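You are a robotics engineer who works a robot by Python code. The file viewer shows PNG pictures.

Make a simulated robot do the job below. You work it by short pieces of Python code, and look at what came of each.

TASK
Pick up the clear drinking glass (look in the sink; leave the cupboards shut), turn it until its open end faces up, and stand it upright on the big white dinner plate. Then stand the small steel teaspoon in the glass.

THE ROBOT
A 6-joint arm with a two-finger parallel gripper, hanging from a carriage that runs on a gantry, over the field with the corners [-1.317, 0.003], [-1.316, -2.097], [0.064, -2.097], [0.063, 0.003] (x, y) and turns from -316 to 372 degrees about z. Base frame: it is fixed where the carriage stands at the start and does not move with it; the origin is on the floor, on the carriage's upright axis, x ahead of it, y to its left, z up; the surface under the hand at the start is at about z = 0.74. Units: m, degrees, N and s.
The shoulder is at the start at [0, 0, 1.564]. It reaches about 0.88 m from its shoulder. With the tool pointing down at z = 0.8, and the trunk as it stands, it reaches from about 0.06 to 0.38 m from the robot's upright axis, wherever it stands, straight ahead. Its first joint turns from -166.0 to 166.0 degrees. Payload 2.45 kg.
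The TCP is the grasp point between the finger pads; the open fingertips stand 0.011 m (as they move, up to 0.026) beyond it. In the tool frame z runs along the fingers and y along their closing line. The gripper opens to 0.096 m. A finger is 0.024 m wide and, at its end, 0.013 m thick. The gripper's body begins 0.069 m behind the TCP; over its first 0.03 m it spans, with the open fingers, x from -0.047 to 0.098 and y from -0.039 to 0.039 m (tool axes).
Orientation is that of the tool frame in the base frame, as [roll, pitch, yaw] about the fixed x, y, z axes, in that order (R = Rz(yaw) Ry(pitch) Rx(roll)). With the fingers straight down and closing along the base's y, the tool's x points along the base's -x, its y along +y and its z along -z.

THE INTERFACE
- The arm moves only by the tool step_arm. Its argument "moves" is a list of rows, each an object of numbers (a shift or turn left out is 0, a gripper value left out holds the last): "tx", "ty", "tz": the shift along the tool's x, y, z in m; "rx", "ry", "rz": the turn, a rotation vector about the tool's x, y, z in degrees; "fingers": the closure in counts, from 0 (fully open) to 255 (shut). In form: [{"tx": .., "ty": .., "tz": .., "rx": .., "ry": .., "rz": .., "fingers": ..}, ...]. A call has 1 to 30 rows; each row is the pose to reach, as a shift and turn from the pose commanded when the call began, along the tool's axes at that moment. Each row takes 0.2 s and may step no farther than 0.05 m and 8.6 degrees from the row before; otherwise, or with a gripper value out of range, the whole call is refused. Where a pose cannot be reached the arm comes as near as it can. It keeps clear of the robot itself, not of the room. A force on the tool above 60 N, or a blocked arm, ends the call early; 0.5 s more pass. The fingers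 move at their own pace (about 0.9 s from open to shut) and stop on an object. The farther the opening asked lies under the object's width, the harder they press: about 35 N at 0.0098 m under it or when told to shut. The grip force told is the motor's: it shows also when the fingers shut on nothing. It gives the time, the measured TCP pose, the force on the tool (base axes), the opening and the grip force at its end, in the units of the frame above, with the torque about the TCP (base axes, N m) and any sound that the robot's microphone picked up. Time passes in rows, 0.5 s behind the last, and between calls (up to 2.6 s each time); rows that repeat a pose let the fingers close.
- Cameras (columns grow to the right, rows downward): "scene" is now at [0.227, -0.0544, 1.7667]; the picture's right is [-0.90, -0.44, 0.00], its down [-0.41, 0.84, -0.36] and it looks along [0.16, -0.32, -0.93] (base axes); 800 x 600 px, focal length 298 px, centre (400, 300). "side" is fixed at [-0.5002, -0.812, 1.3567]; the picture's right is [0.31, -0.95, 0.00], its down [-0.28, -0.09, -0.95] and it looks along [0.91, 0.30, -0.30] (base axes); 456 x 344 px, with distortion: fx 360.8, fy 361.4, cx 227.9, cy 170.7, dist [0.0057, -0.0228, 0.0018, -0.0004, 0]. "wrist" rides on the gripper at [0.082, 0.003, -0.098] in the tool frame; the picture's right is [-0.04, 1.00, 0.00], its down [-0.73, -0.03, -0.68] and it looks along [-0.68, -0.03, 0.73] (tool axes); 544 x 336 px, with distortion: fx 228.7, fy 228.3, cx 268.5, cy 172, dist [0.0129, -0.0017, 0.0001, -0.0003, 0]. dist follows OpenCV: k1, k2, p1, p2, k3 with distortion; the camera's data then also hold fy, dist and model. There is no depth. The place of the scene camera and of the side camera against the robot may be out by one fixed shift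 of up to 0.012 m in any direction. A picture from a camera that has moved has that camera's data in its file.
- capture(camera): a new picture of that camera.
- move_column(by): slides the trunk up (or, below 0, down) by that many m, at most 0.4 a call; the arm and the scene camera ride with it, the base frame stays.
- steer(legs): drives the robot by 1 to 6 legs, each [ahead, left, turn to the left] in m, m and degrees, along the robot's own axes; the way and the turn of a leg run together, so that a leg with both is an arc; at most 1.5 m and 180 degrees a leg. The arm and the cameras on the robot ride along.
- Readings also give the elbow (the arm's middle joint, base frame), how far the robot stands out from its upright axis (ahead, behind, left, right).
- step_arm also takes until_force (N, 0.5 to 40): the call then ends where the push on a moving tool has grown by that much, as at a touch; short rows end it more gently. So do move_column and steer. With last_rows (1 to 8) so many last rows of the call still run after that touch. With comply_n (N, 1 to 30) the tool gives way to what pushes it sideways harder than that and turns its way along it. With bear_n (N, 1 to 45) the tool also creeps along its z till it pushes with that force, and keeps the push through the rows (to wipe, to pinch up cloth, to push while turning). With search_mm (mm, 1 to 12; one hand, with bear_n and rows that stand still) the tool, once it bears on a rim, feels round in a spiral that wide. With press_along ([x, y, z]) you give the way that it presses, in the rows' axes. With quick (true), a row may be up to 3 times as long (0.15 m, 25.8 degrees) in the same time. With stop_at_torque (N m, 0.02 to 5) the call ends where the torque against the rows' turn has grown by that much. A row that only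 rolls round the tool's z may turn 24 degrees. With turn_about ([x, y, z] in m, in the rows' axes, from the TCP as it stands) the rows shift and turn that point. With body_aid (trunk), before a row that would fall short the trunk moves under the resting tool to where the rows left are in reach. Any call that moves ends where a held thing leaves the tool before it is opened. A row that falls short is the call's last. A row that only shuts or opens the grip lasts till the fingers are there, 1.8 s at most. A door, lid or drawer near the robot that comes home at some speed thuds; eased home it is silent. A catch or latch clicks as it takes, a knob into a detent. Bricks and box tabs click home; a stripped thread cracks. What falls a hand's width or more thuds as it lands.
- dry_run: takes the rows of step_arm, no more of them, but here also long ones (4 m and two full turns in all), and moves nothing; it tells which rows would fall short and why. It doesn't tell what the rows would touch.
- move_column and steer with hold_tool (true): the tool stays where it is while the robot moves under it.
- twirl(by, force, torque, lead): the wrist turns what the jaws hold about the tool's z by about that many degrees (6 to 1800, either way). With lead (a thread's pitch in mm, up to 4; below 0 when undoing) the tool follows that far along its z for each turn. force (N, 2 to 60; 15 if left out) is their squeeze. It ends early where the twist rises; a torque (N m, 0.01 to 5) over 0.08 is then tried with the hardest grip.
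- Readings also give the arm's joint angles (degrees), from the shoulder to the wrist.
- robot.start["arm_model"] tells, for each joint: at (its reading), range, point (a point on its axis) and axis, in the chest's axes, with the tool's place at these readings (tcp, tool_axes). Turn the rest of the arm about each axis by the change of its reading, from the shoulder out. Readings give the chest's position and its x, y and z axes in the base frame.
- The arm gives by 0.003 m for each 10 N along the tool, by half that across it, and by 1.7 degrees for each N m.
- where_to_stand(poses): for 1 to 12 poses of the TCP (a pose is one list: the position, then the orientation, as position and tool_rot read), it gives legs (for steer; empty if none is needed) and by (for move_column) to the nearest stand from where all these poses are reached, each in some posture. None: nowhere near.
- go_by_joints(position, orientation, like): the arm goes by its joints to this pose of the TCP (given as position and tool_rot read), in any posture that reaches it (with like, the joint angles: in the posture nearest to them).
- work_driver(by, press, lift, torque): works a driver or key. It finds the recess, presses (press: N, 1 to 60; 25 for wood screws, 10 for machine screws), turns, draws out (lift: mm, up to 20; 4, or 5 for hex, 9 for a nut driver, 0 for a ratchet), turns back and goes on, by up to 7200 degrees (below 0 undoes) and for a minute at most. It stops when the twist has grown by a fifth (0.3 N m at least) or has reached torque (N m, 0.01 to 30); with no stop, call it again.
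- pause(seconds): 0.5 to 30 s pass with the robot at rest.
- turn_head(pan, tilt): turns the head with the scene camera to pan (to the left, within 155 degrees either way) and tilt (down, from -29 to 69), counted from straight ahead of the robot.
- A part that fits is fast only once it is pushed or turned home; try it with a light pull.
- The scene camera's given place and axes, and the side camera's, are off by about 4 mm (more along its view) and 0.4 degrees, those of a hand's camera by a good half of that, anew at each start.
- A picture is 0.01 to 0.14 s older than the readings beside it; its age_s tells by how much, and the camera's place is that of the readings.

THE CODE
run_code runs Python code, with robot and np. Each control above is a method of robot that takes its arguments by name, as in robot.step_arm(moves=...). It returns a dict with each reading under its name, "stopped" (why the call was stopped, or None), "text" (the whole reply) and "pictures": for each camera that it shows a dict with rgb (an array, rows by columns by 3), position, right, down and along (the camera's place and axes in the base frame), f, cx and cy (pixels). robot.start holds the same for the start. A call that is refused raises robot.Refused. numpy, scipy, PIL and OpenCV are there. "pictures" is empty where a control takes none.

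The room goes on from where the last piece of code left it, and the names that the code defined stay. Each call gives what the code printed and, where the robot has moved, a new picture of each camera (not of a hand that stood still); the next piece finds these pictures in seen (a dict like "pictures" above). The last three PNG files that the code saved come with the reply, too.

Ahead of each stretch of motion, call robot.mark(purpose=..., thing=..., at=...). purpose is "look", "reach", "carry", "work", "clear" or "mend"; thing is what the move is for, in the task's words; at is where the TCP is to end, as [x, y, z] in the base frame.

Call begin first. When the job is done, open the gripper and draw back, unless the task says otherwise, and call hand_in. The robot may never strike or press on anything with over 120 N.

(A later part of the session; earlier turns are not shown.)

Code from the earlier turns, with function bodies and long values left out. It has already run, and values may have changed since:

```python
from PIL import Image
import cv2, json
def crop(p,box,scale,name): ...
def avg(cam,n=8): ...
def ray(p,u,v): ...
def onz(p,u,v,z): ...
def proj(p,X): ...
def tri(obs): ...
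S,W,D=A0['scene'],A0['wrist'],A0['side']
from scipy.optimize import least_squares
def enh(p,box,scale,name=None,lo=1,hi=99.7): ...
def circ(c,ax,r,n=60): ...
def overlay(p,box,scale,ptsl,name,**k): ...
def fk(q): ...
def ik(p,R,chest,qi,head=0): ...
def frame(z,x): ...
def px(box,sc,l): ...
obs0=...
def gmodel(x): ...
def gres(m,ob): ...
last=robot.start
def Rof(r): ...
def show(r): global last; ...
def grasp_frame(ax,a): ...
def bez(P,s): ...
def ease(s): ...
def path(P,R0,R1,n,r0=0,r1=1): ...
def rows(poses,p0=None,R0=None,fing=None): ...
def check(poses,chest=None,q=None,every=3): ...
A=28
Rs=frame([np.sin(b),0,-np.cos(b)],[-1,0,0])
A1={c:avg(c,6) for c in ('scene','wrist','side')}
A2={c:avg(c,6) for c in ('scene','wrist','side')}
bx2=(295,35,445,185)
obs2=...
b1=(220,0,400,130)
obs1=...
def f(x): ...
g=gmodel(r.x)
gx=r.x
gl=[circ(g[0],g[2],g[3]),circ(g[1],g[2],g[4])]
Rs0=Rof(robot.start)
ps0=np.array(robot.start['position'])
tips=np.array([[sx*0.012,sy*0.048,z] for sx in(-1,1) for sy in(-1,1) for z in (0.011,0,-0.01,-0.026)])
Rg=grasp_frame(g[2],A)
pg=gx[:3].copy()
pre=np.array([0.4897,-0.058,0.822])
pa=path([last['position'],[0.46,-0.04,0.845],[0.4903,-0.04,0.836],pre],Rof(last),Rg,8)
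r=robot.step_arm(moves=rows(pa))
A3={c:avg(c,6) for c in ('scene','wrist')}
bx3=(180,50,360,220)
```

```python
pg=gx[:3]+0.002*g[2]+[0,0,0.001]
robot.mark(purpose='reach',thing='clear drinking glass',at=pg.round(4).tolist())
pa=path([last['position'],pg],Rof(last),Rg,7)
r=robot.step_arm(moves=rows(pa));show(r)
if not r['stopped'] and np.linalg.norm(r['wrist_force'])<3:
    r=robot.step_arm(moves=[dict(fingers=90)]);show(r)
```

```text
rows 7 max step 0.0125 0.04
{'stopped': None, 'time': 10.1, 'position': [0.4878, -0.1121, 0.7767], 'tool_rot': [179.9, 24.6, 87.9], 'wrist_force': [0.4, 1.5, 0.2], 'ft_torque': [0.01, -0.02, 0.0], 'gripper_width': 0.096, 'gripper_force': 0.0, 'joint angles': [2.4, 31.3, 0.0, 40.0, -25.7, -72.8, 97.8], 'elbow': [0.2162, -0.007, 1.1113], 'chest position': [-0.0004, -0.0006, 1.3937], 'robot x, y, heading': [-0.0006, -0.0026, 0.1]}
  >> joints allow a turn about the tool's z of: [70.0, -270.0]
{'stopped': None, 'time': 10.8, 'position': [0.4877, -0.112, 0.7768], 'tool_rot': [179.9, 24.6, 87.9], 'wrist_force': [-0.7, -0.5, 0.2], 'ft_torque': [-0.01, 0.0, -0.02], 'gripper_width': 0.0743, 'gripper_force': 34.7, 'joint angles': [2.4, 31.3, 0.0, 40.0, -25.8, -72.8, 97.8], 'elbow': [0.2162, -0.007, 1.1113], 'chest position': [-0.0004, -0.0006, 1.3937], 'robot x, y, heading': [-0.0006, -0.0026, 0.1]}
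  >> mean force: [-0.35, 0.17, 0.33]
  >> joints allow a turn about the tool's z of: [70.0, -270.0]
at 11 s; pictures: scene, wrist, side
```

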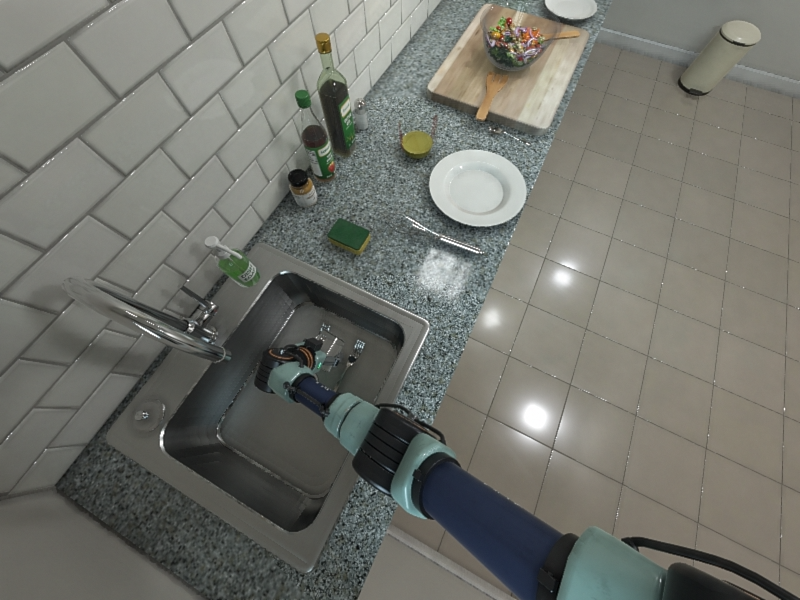

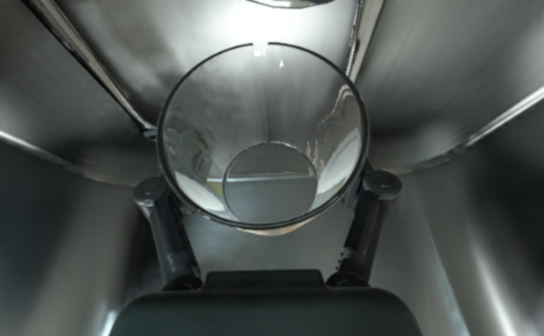

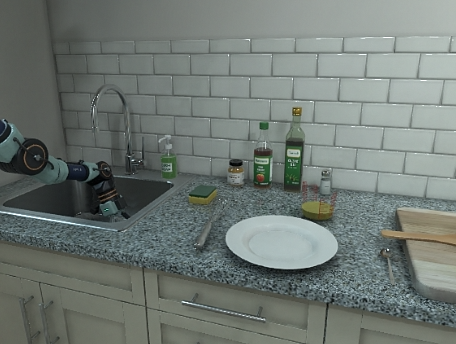

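```python
A4={'wrist':avg('wrist',6)};G4=dict(last)
robot.mark(purpose='carry',thing='clear drinking glass',at=[0.296,-0.686,0.966])
pa=path([last['position'],pg+[0,0,0.055],[0.45,-0.125,0.855],[0.37,-0.13,0.87]],Rof(last),Rg,10)
check(pa)
r=robot.step_arm(moves=rows(pa));show(r)
if not r['stopped']:
    r=robot.move_column(by=0.17);show(r)
A5={c:avg(c,6) for c in ('scene','wrist','side')}
Image.fromarray(np.concatenate([enh(A4['wrist'],(140,25,390,255),3),enh(A5['wrist'],(140,25,390,255),3)],1)).save('a.png')
crop(A5['side'],(40,100,170,230),7,'b.png')
```

```text
0 [ 0.487 -0.112  0.787] [  2.  30.   0.  45. -25. -76.  96.] err 0.0 elb [ 0.207 -0.009  1.105] j5 [ 0.291 -0.012  1.044] wr [ 0.49  -0.02   0.988]
3 [ 0.472 -0.117  0.827] [  3.  23.   0.  63. -25. -86.  91.] err 0.0 elb [ 0.174 -0.009  1.084] j5 [ 0.268 -0.014  1.041] wr [ 0.475 -0.025  1.028]
6 [ 0.424 -0.125  0.856] [  4.  14.   0.  82. -25. -95.  85.] err 0.0 elb [ 0.121 -0.01   1.059] j5 [ 0.222 -0.017  1.034] wr [ 0.427 -0.033  1.058]
9 [ 0.37 -0.13  0.87] [  6.   5.   0.  96. -25. -99.  82.] err 0.0 elb [ 0.069 -0.007  1.045] j5 [ 0.172 -0.018  1.029] wr [ 0.373 -0.037  1.071]
rows 10 max step 0.021 0.03
{'stopped': None, 'time': 13.3, 'position': [0.3701, -0.1311, 0.8701], 'tool_rot': [-179.8, 24.5, 88.2], 'wrist_force': [0.4, -0.4, -2.7], 'ft_torque': [0.06, -0.02, -0.03], 'gripper_width': 0.0743, 'gripper_force': 34.9, 'joint angles': [6.0, 5.7, 0.0, 96.2, -24.7, -99.3, 81.3], 'elbow': [0.073, -0.0069, 1.0447], 'chest position': [-0.0004, -0.0005, 1.3937], 'robot x, y, heading': [-0.0006, -0.0026, 0.1]}
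  >> joints allow a turn about the tool's z of: [90.0, -250.0]
{'stopped': None, 'time': 15.9, 'position': [0.3704, -0.13, 1.0402], 'tool_rot': [-179.8, 24.5, 88.2], 'wrist_force': [-0.4, 0.1, -2.5], 'ft_torque': [0.05, -0.01, -0.01], 'gripper_width': 0.0743, 'gripper_force': 34.9, 'joint angles': [6.0, 5.7, 0.0, 96.2, -24.7, -99.3, 81.3], 'elbow': [0.0687, -0.0072, 1.2141], 'chest position': [-0.0001, -0.0004, 1.5622], 'robot x, y, heading': [-0.0006, -0.0026, 0.1]}
at 16 s; pictures: scene, wrist, side, a.png, b.png
```

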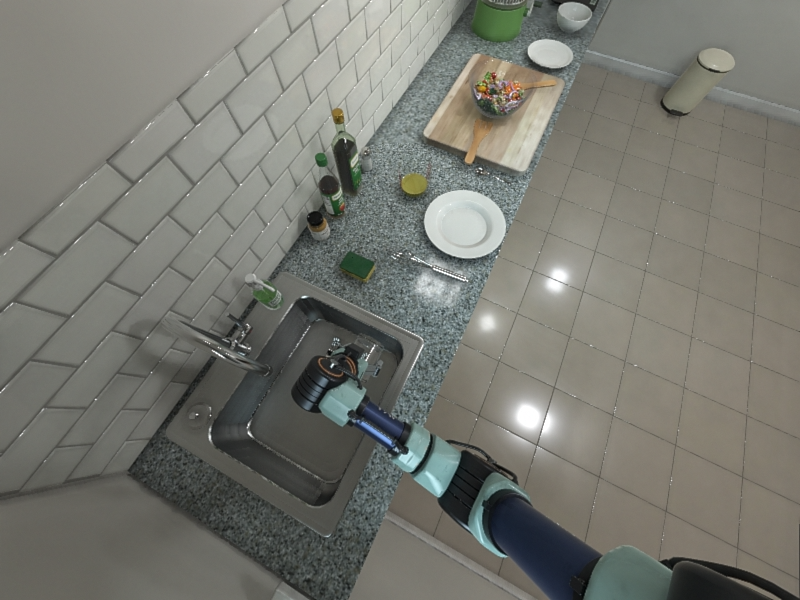

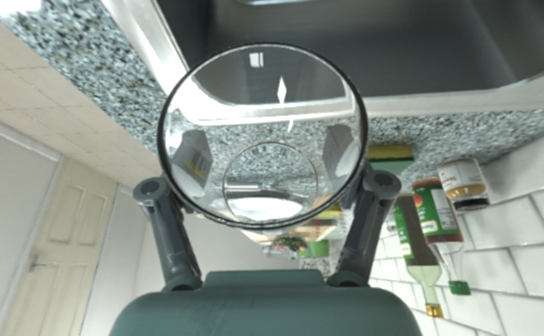

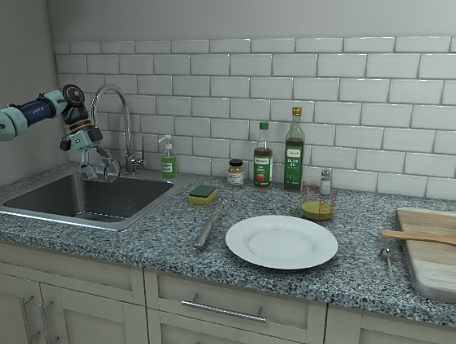

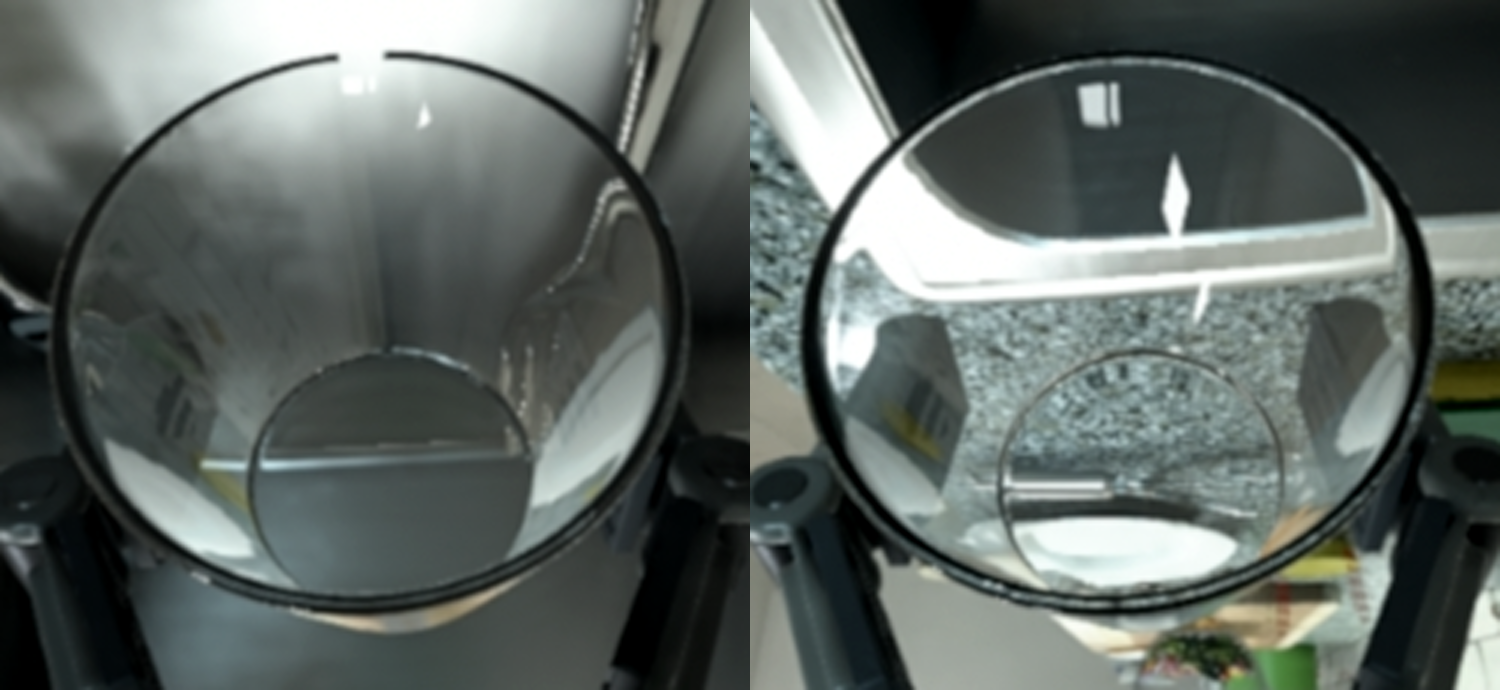

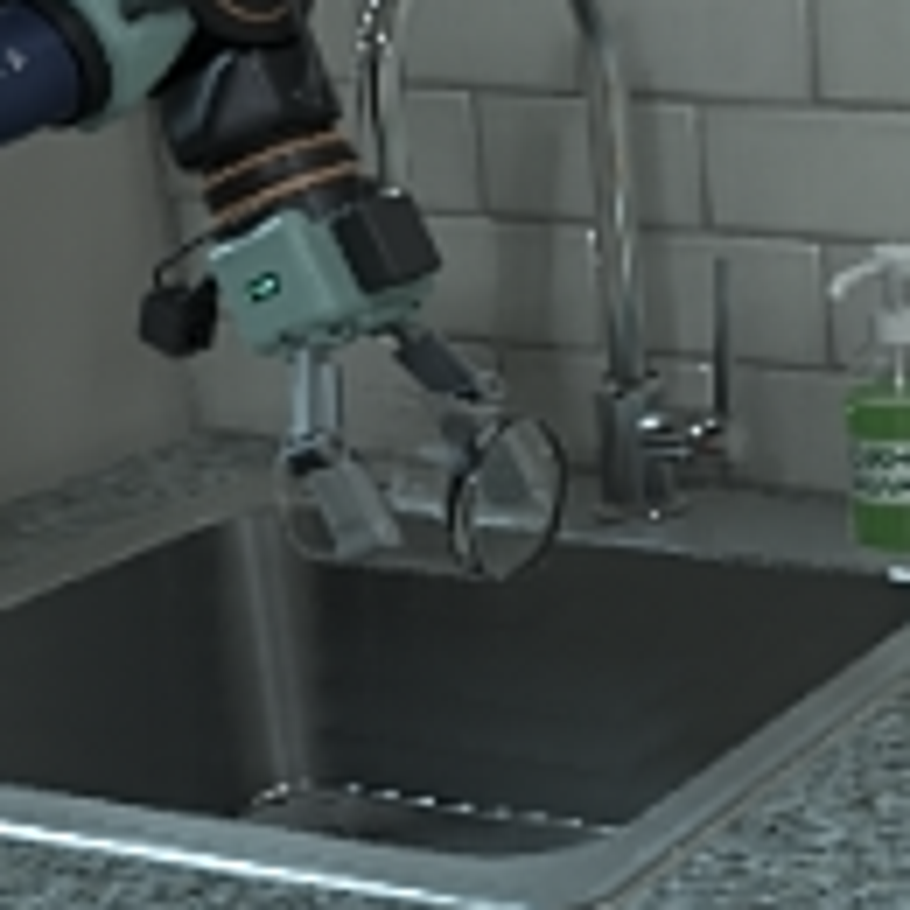

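```python
def toolcam(p,r):
    R=Rof(r);t=np.array(r['position']);q=dict(p)
    q['position']=R.T@(p['position']-t)
    for k in('right','down','along'): q[k]=R.T@p[k]
    return q
T5=toolcam(A5['wrist'],last);print(T5['position'],T5['along'])
b5=(140,25,390,255)
rim=px(b5,3,[(u-750,v) for u,v in [(1110,49),(990,75),(895,135),(830,215),(800,330),(822,450),(900,545),(1000,595),(1110,614),(1250,580),(1360,500),(1425,400),(1438,300),(1395,170),(1320,98),(1220,58)]])
inn=px(b5,3,[(u-750,v) for u,v in [(1140,351),(1070,368),(1020,415),(1001,480),(1010,540),(1225,378),(1270,430),(1282,485),(1268,540)]])
def cres(p,c,ax,r,uvs):
    cc=proj(p,circ(c,ax,r,720));res=[]
    for uv in uvs:
        i=np.argmin(np.linalg.norm(cc-uv,axis=1));tt=cc[(i+1)%720]-cc[i-1];tt/=np.linalg.norm(tt);dd=uv-cc[i]
        res.append(tt[0]*dd[1]-tt[1]*dd[0])
    return np.array(res)
def hm(x):
    ax=np.array([np.cos(x[3]),x[4],-np.sin(x[3])]);ax/=np.linalg.norm(ax);return x[:3],ax
def f(x):
    c,ax=hm(x)
    return np.r_[cres(T5,c,ax,0.040,rim),cres(T5,c-ax*x[5],ax,x[6],inn),(x[5]-0.08)*300]
r=least_squares(f,[0.037,0,-0.02,np.radians(28),0,0.08,0.033],x_scale=0.01);print(r.x,np.degrees(r.x[3:5]),r.fun.round(1))
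print('from sink pose',Rof(G4).T@g[2],Rof(G4).T@(g[1]-G4['position']),Rof(G4).T@(g[0]-G4['position']))
# plate
def plate_pts(p,seed,box,th=135):
    a=p['rgb'].astype(float);m=(a.min(2)>th).astype(np.uint8)
    mm=np.zeros_like(m);mm[box[1]:box[3],box[0]:box[2]]=m[box[1]:box[3],box[0]:box[2]]
    mm=cv2.morphologyEx(mm,cv2.MORPH_OPEN,cv2.getStructuringElement(cv2.MORPH_ELLIPSE,(5,5)))
    cs,_=cv2.findContours(mm,cv2.RETR_EXTERNAL,cv2.CHAIN_APPROX_NONE);c=max(cs,key=cv2.contourArea)[:,0].astype(float);return c[::6]
po=[(S,plate_pts(S,0,(415,183,515,266),150)),(D,plate_pts(D,0,(215,205,350,280),125)),(A2['scene'],plate_pts(A2['scene'],0,(420,142,535,235),150))]
def f(x): return np.concatenate([cres(p,x[:3],[0,0,1],x[3],u) for p,u in po])
r=least_squares(f,[0.296,-0.686,0.935,0.135],x_scale=0.01,loss='soft_l1');print('plate',r.x,np.abs(r.fun).mean());pl=r.x
overlay(D,(200,190,360,290),6,[circ(pl[:3],[0,0,1],pl[3])],'a.png')
```

```text
[ 0.0821  0.0035 -0.097 ] [-0.6755 -0.0271  0.7369]
[ 0.0385 -0.0014 -0.0199  0.4826 -0.0111  0.0817  0.0334] [27.6516 -0.6364] [-0.4 -0.  -0.4 -0.3 -1.2  0.1  0.5  0.1  1.2 -0.3 -1.4 -0.3 -0.4  1.2
  1.4  0.1 -0.4  0.4  0.5 -0.1  0.7 -0.7 -0.2  0.  -0.2  0.5]
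from sink pose [ 0.8839 -0.0026 -0.4676] [ 0.0375  0.     -0.0191] [-0.044   0.0003  0.024 ]
plate [ 0.3003 -0.688   0.936   0.1341] 0.5545613557134957
at 16 s; pictures: a.png
```

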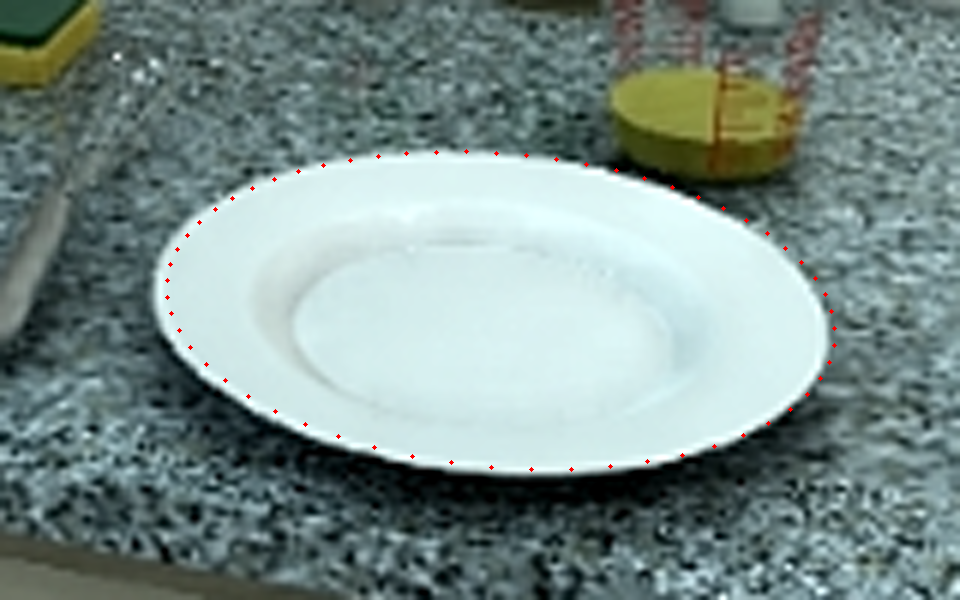

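```python
print('side wall',onz(S,128,472,0.91),onz(S,310,597,0.91),'cup',onz(S,414,184,0.935),onz(D,317,207,0.935))
gt=np.array([0.885,-0.005,-0.466]);gt/=np.linalg.norm(gt)
def upright(yaw):
    Mt=frame(gt,[0,0,1]);Mw=frame([0,0,1],[np.cos(np.radians(yaw)),np.sin(np.radians(yaw)),0]);return Mw@Mt.T
Rp=upright(90);print(Rp,Rp@gt)
off=np.array([-0.08,-0.86,0])
pu=np.array([0.300,-0.688,1.04])-off
pa=path([last['position'],[0.375,0.02,1.01],pu],Rof(last),Rp,16)
q=check(pa)
ch=np.array(last['chest position'])+off
q=check([(np.array([0.3,-0.688,0.965]),Rp)],ch,q)
q=check([(np.array([0.22,-0.93,1.0]),Rs),(np.array([0.225,-0.93,0.935]),Rs)],ch,q,1)
print(robot.dry_run(moves=rows(pa))['text'])
```

```text
side wall [0.7825 0.3682 0.91  ] [0.2395 0.3709 0.91  ] cup [ 0.5214 -0.7598  0.935 ] [ 0.5244 -0.753   0.935 ]
[[ 0.0056  1.      0.    ]
 [ 0.4659 -0.0026  0.8848]
 [ 0.8848 -0.005  -0.4659]] [0. 0. 1.]
0 [ 0.371 -0.119  1.038] [   6.    6.    0.   97.  -22. -101.   82.] err 0.0 elb [ 0.071 -0.008  1.214] j5 [ 0.173 -0.018  1.199] wr [ 0.374 -0.038  1.245]
3 [ 0.372 -0.069  1.03 ] [   6.    6.    0.   98.   -7. -103.   83.] err 0.0 elb [ 0.072 -0.008  1.214] j5 [ 0.175 -0.02   1.201] wr [ 0.375 -0.042  1.25 ]
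6 [ 0.374 -0.003  1.025] [   7.    6.    0.   96.   12. -104.   87.] err 0.0 elb [ 0.073 -0.01   1.214] j5 [ 0.175 -0.023  1.199] wr [ 0.376 -0.05   1.242]
9 [0.377 0.067 1.026] [   8.    6.    0.   91.   32. -100.   88.] err 0.0 elb [ 0.073 -0.01   1.214] j5 [ 0.173 -0.024  1.189] wr [ 0.377 -0.051  1.214]
12 [0.379 0.13  1.033] [  6.   7.   0.  83.  50. -94.  86.] err 0.0 elb [ 0.077 -0.008  1.215] j5 [ 0.173 -0.019  1.177] wr [ 0.379 -0.04   1.175]
15 [0.38  0.172 1.04 ] [  4.   8.   0.  75.  62. -90.  83.] err 0.0 elb [ 0.083 -0.006  1.216] j5 [ 0.175 -0.011  1.168] wr [ 0.38  -0.024  1.143]
0 [ 0.3   -0.688  0.965] [  4.  14.   0.  52.  63. -82.  67.] err 0.0 elb [ 0.039 -0.868  1.227] j5 [ 0.112 -0.872  1.153] wr [ 0.3   -0.884  1.068]
0 [ 0.22 -0.93  1.  ] [ 20. -23.   0. 114.  11. -63. -23.] err 0.0 elb [-0.177 -0.825  1.222] j5 [-0.085 -0.859  1.187] wr [ 0.109 -0.93   1.192]
1 [ 0.225 -0.93   0.935] [ 20. -20.   0. 100.  12. -52. -25.] err 0.0 elb [-0.161 -0.831  1.217] j5 [-0.077 -0.861  1.164] wr [ 0.114 -0.93   1.127]
rows 16 max step 0.0235 6.76
every row is in reach
at 16 s; pictures: scene, wrist, side
```

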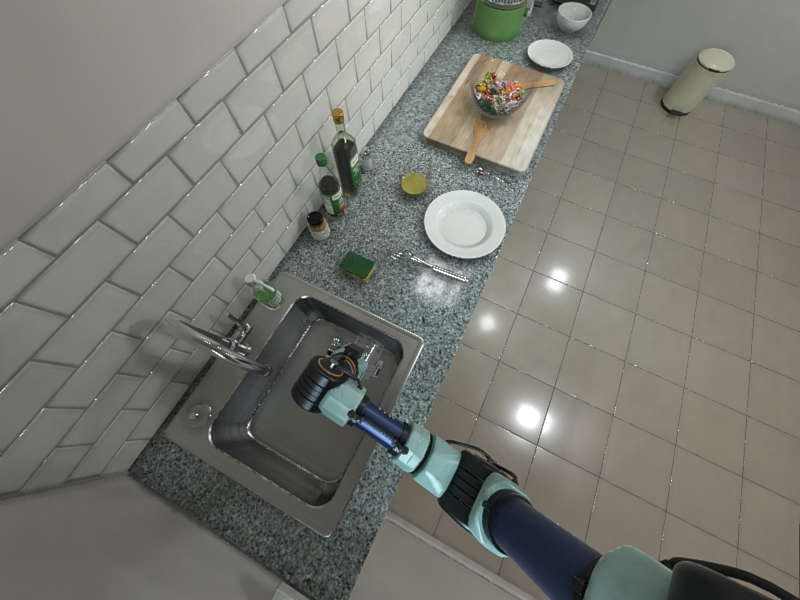

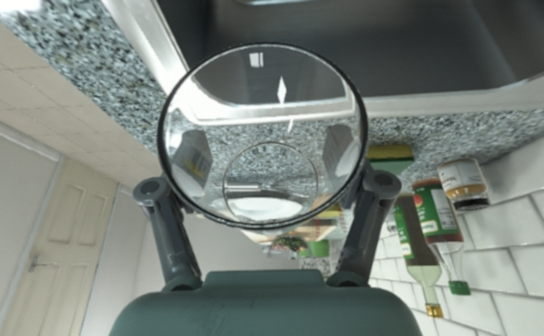

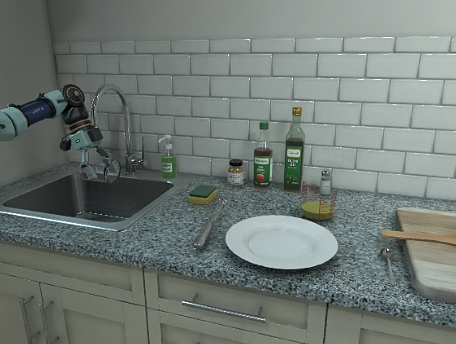

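```python
off=np.array([-0.05,-0.72,0])
pu=np.array([0.300,-0.688,1.035])-off
pa=path([last['position'],pu],Rof(last),Rp,15)
q=check(pa,every=2)
ch=np.array(last['chest position'])+off
q=check([(np.array([0.3,-0.688,0.965]),Rp),(np.array([0.3,-0.78,1.03]),Rp)],ch,q)
q=check([(np.array([0.22,-0.93,1.0]),Rs),(np.array([0.225,-0.93,0.935]),Rs)],ch,q,1)
q=check([(np.array([0.3,-0.688,1.14]),Rp)],ch,q)
```

```text
0 [ 0.37  -0.124  1.04 ] [   7.    6.    0.   97.  -21. -101.   81.] err 0.0 elb [ 0.071 -0.009  1.214] j5 [ 0.173 -0.021  1.2  ] wr [ 0.373 -0.044  1.247]
2 [ 0.367 -0.105  1.039] [   9.    6.    0.   99.  -12. -103.   79.] err 0.0 elb [ 0.071 -0.012  1.214] j5 [ 0.173 -0.029  1.203] wr [ 0.37  -0.062  1.257]
4 [ 0.364 -0.082  1.039] [  13.    6.    0.   99.    1. -106.   78.] err 0.0 elb [ 0.072 -0.017  1.214] j5 [ 0.172 -0.041  1.205] wr [ 0.366 -0.087  1.26 ]
6 [ 0.361 -0.056  1.038] [  17.    6.    0.   97.   15. -108.   78.] err 0.0 elb [ 0.072 -0.023  1.215] j5 [ 0.17  -0.054  1.202] wr [ 0.362 -0.114  1.252]
8 [ 0.358 -0.029  1.037] [  21.    7.    0.   93.   29. -109.   77.] err 0.0 elb [ 0.073 -0.028  1.215] j5 [ 0.168 -0.065  1.195] wr [ 0.358 -0.138  1.23 ]
10 [ 0.355 -0.004  1.036] [  24.    7.    0.   86.   41. -109.   75.] err 0.0 elb [ 0.074 -0.033  1.216] j5 [ 0.165 -0.073  1.185] wr [ 0.355 -0.155  1.198]
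12 [0.352 0.017 1.035] [  25.    8.    0.   79.   51. -108.   73.] err 0.0 elb [ 0.078 -0.036  1.217] j5 [ 0.164 -0.076  1.175] wr [ 0.352 -0.163  1.165]
14 [0.35  0.032 1.035] [  25.    9.    0.   73.   57. -108.   71.] err 0.0 elb [ 0.082 -0.039  1.218] j5 [ 0.165 -0.077  1.168] wr [ 0.35  -0.164  1.138]
0 [ 0.3   -0.688  0.965] [ 25.  15.   0.  50.  54. -98.  56.] err 0.0 elb [ 0.064 -0.774  1.229] j5 [ 0.13  -0.805  1.155] wr [ 0.3   -0.884  1.068]
1 [ 0.3  -0.78  1.03] [  36.   18.    0.   59.   51. -114.   60.] err 0.0 elb [ 0.068 -0.806  1.238] j5 [ 0.137 -0.857  1.18 ] wr [ 0.3   -0.976  1.133]
0 [ 0.22 -0.93  1.  ] [ 53. -13.   0. 106.  24. -76. -55.] err 0.0 elb [-0.076 -0.687  1.209] j5 [-0.016 -0.766  1.179] wr [ 0.109 -0.93   1.192]
1 [ 0.225 -0.93   0.935] [ 52. -11.   0.  92.  26. -64. -60.] err 0.0 elb [-0.068 -0.697  1.208] j5 [-0.012 -0.769  1.157] wr [ 0.114 -0.93   1.127]
0 [ 0.3   -0.688  1.14 ] [  25.    6.    0.   96.   65. -115.   90.] err 0.01 elb [ 0.017 -0.751  1.214] j5 [ 0.11  -0.795  1.198] wr [ 0.294 -0.88   1.24 ]
at 16 s; pictures: none, as the robot has not moved
```

```python
off=np.array([-0.07,-0.80,0])
pu=np.array([0.300,-0.688,1.035])-off
robot.mark(purpose='carry',thing='clear drinking glass',at=[0.300,-0.688,0.967])
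pa=path([last['position'],pu],Rof(last),Rp,15)
r=robot.step_arm(moves=rows(pa));show(r)
if not r['stopped'] and r['gripper_width']>0.07:
    r=robot.steer(legs=[[-0.0714,-0.80,0]]);show(r)
A6={c:avg(c,8) for c in ('scene','wrist','side')}
overlay(A6['wrist'],(0,0,544,336),2.5,[circ(pl[:3],[0,0,1],pl[3]),circ([pl[0],pl[1],0.917],[0,0,1],0.07)],'a.png')
crop(A6['side'],(220,140,420,300),6,'b.png')
```

```text
rows 15 max step 0.0202 7.22
{'stopped': None, 'time': 19.2, 'position': [0.3692, 0.1109, 1.0342], 'tool_rot': [-179.3, -61.7, 89.4], 'wrist_force': [-0.3, 0.6, -2.5], 'ft_torque': [0.01, -0.01, 0.0], 'gripper_width': 0.0743, 'gripper_force': 35.3, 'joint angles': [12.8, 7.7, 0.0, 74.4, 60.0, -97.7, 77.2], 'elbow': [0.0812, -0.0198, 1.2186], 'chest position': [-0.0001, -0.0004, 1.5622], 'robot x, y, heading': [-0.0006, -0.0026, 0.1]}
  >> joints allow a turn about the tool's z of: [90.0, -240.0]
{'stopped': None, 'time': 23.6, 'position': [0.2983, -0.6875, 1.0353], 'tool_rot': [-179.2, -61.6, 89.6], 'wrist_force': [-0.4, 0.2, -2.5], 'ft_torque': [0.01, -0.01, 0.05], 'gripper_width': 0.0743, 'gripper_force': 35.4, 'joint angles': [12.8, 7.8, 0.0, 74.3, 59.9, -97.6, 77.1], 'elbow': [0.0122, -0.8191, 1.2186], 'chest position': [-0.0708, -0.7989, 1.5635], 'robot x, y, heading': [-0.07, -0.7993, 0.5]}
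at 24 s; pictures: scene, wrist, side, a.png, b.png
```

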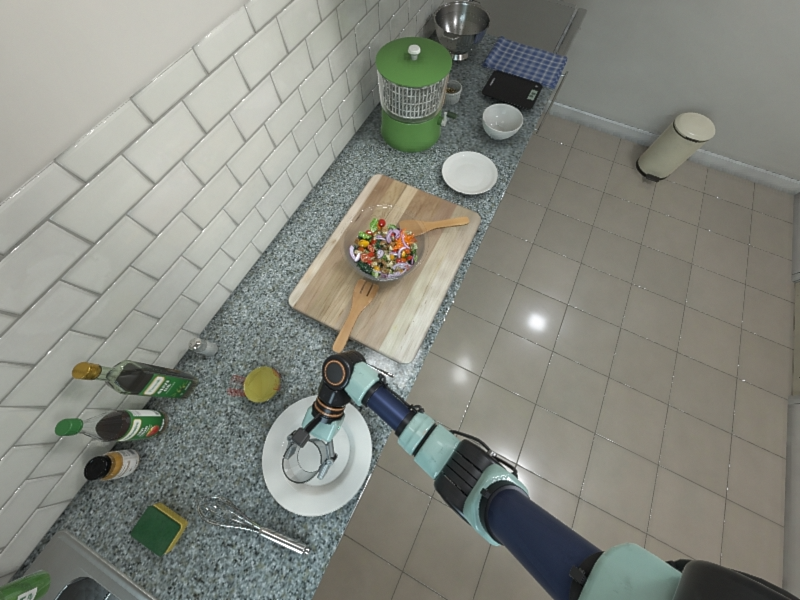

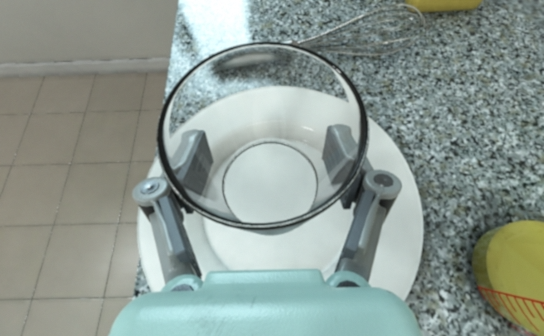

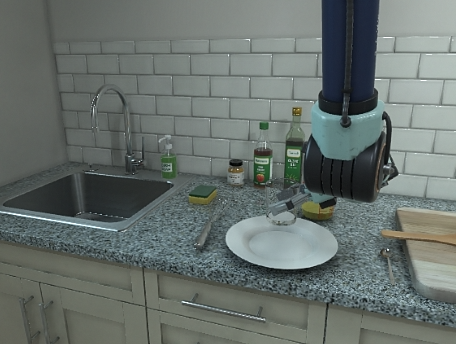

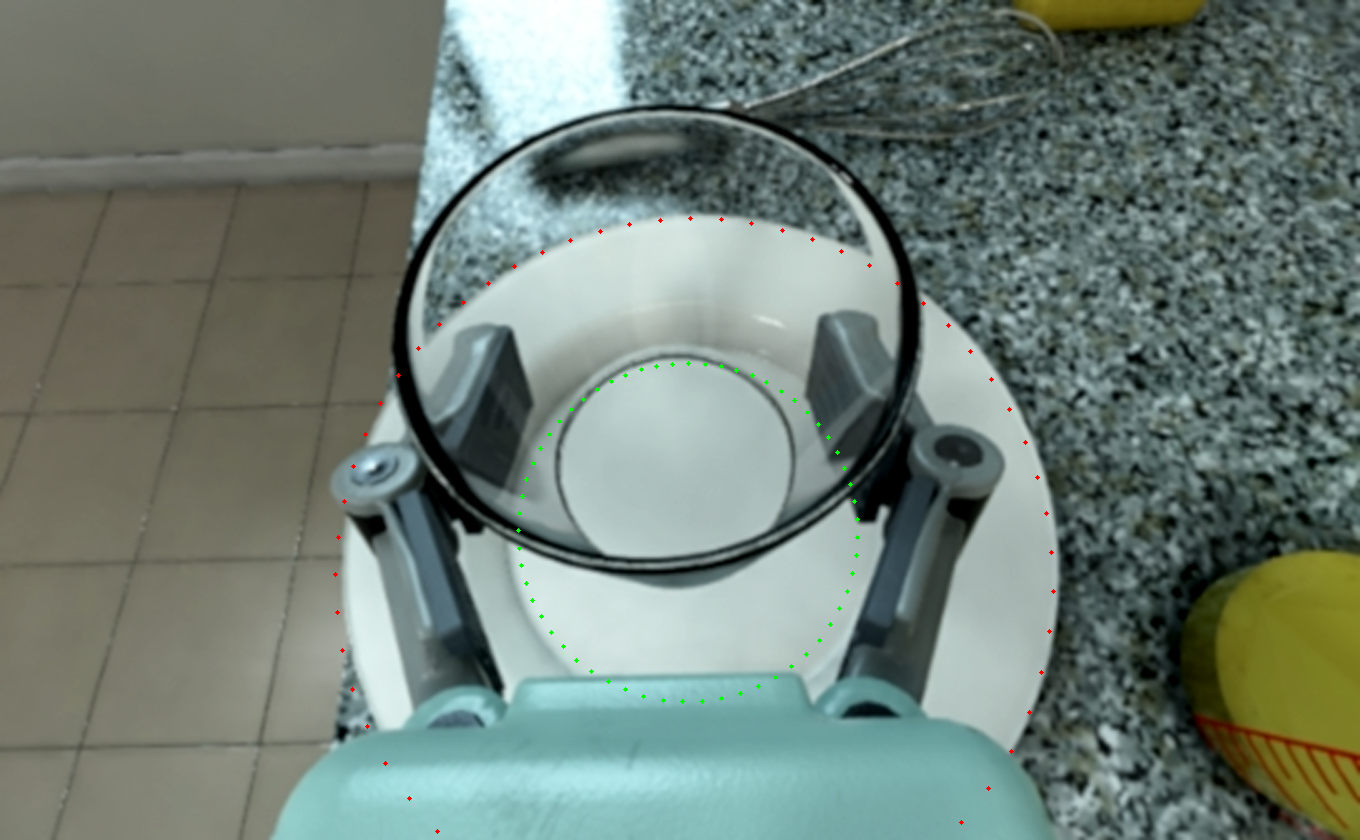

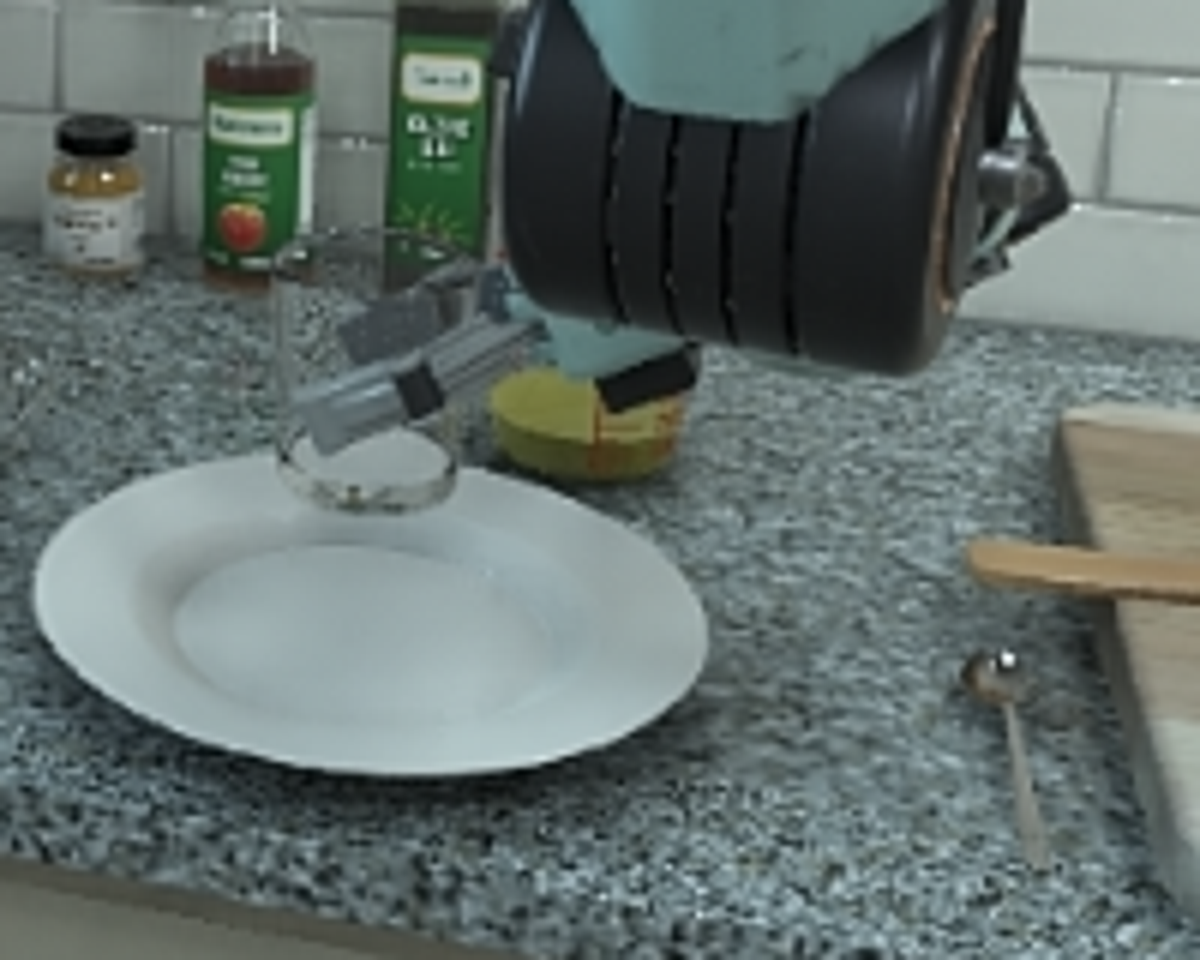

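```python
robot.mark(purpose='carry',thing='clear drinking glass',at=[0.303,-0.686,0.967])
r=robot.step_arm(moves=rows(path([last['position'],[0.303,-0.686,0.980]],Rof(last),Rp,5)));show(r)
if not r['stopped']:
    p=np.array(last['position'])
    pa=[(p+[0,0,-0.0015*i],Rof(last)) for i in range(1,16)]
    r=robot.step_arm(moves=rows(pa),until_force=3);show(r)
print(Rof(last)@gt)
A7={c:avg(c,6) for c in ('scene','wrist','side')}
crop(A7['side'],(220,170,350,280),9,'b.png')
```

```text
rows 5 max step 0.0138 0.19
{'stopped': None, 'time': 25.1, 'position': [0.3027, -0.6844, 0.9781], 'tool_rot': [-179.1, -62.1, 89.3], 'wrist_force': [-0.5, -0.7, -2.7], 'ft_torque': [0.05, 0.0, 0.01], 'gripper_width': 0.0743, 'gripper_force': 34.7, 'joint angles': [12.7, 12.6, 0.0, 56.3, 59.6, -90.7, 66.0], 'elbow': [0.0387, -0.8257, 1.2264], 'chest position': [-0.0709, -0.7993, 1.5635], 'robot x, y, heading': [-0.07, -0.7995, 0.5]}
  >> joints allow a turn about the tool's z of: [100.0, -230.0]
rows 15 max step 0.0015 0
{'stopped': "stopped in row 12: the force on the tool changed by as much as was asked; the commanded pose now lies on the row's line, as far along as the tool got", 'time': 28.1, 'position': [0.3012, -0.6859, 0.9644], 'tool_rot': [-179.1, -62.1, 89.2], 'wrist_force': [-0.1, 0.1, -1.3], 'ft_torque': [-0.02, 0.0, 0.01], 'gripper_width': 0.0743, 'gripper_force': 34.8, 'joint angles': [12.6, 14.3, 0.0, 50.7, 59.7, -88.7, 62.8], 'elbow': [0.0492, -0.8248, 1.2303], 'chest position': [-0.0709, -0.7993, 1.5634], 'robot x, y, heading': [-0.07, -0.7995, 0.5]}
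  >> joints allow a turn about the tool's z of: [110.0, -230.0]
  >> stopped in row 12: the force on the tool changed by as much as was asked; the commanded pose now lies on the row's line, as far along as the tool got
[0.0024 0.0022 1.    ]
at 28 s; pictures: scene, wrist, side, b.png
```

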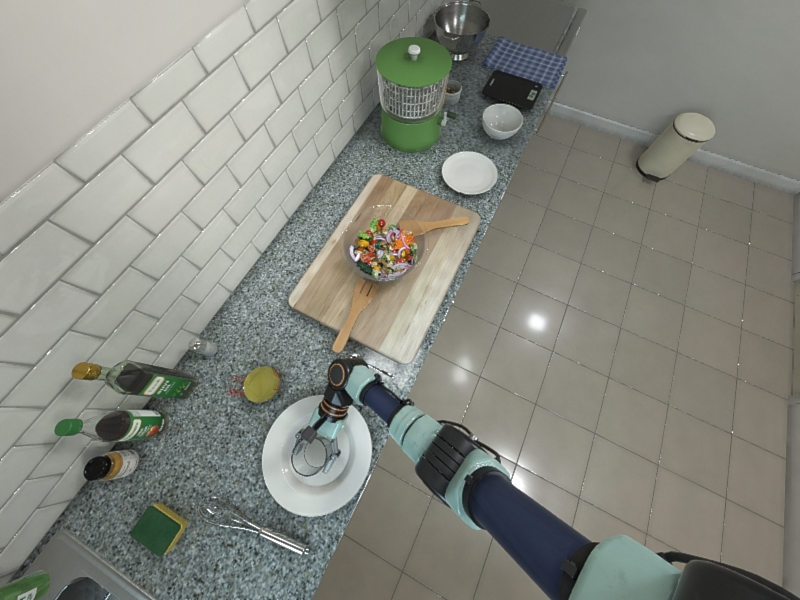

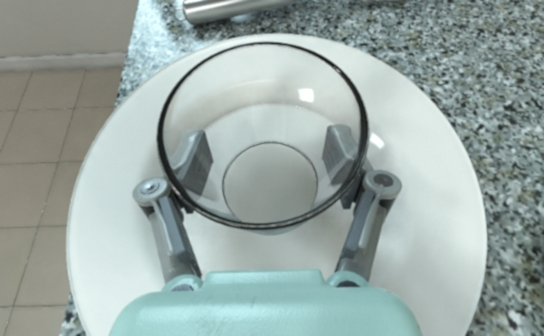

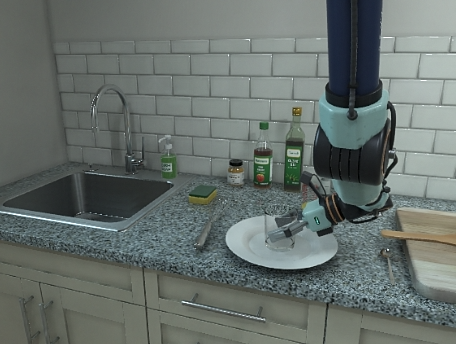

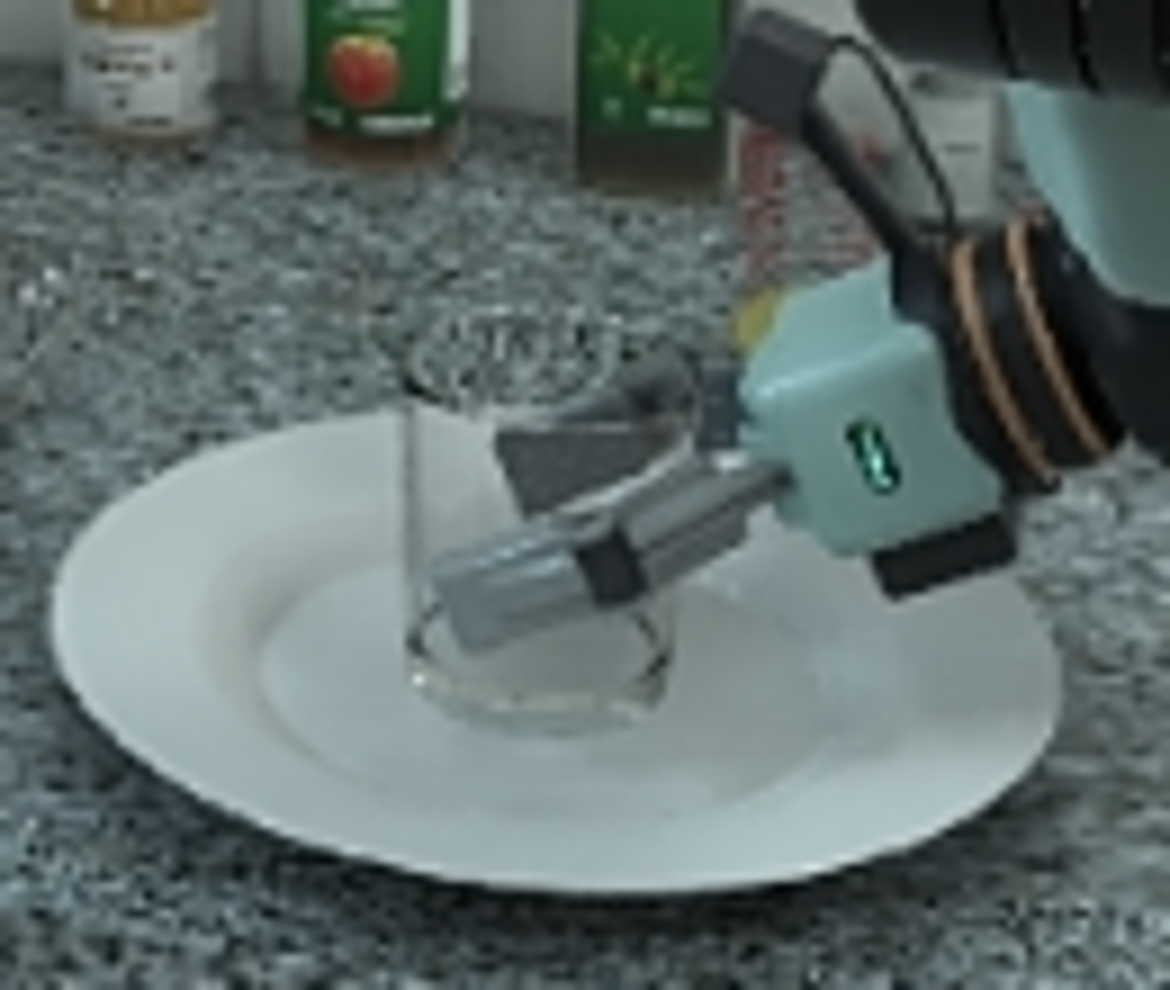

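```python
G7=dict(last);gb=np.array(last['position'])+Rof(last)@np.array([-0.044,0,0.024]);print('glass base',gb)
enh(A7['scene'],(325,330,425,410),11,'a.png')
enh(D,(360,225,430,295),14,'b.png')
enh(A2['scene'],(470,105,550,165),14,'c.png')
```

```text
glass base [ 0.3008 -0.6853  0.9143]
at 28 s; pictures: a.png, b.png, c.png
```

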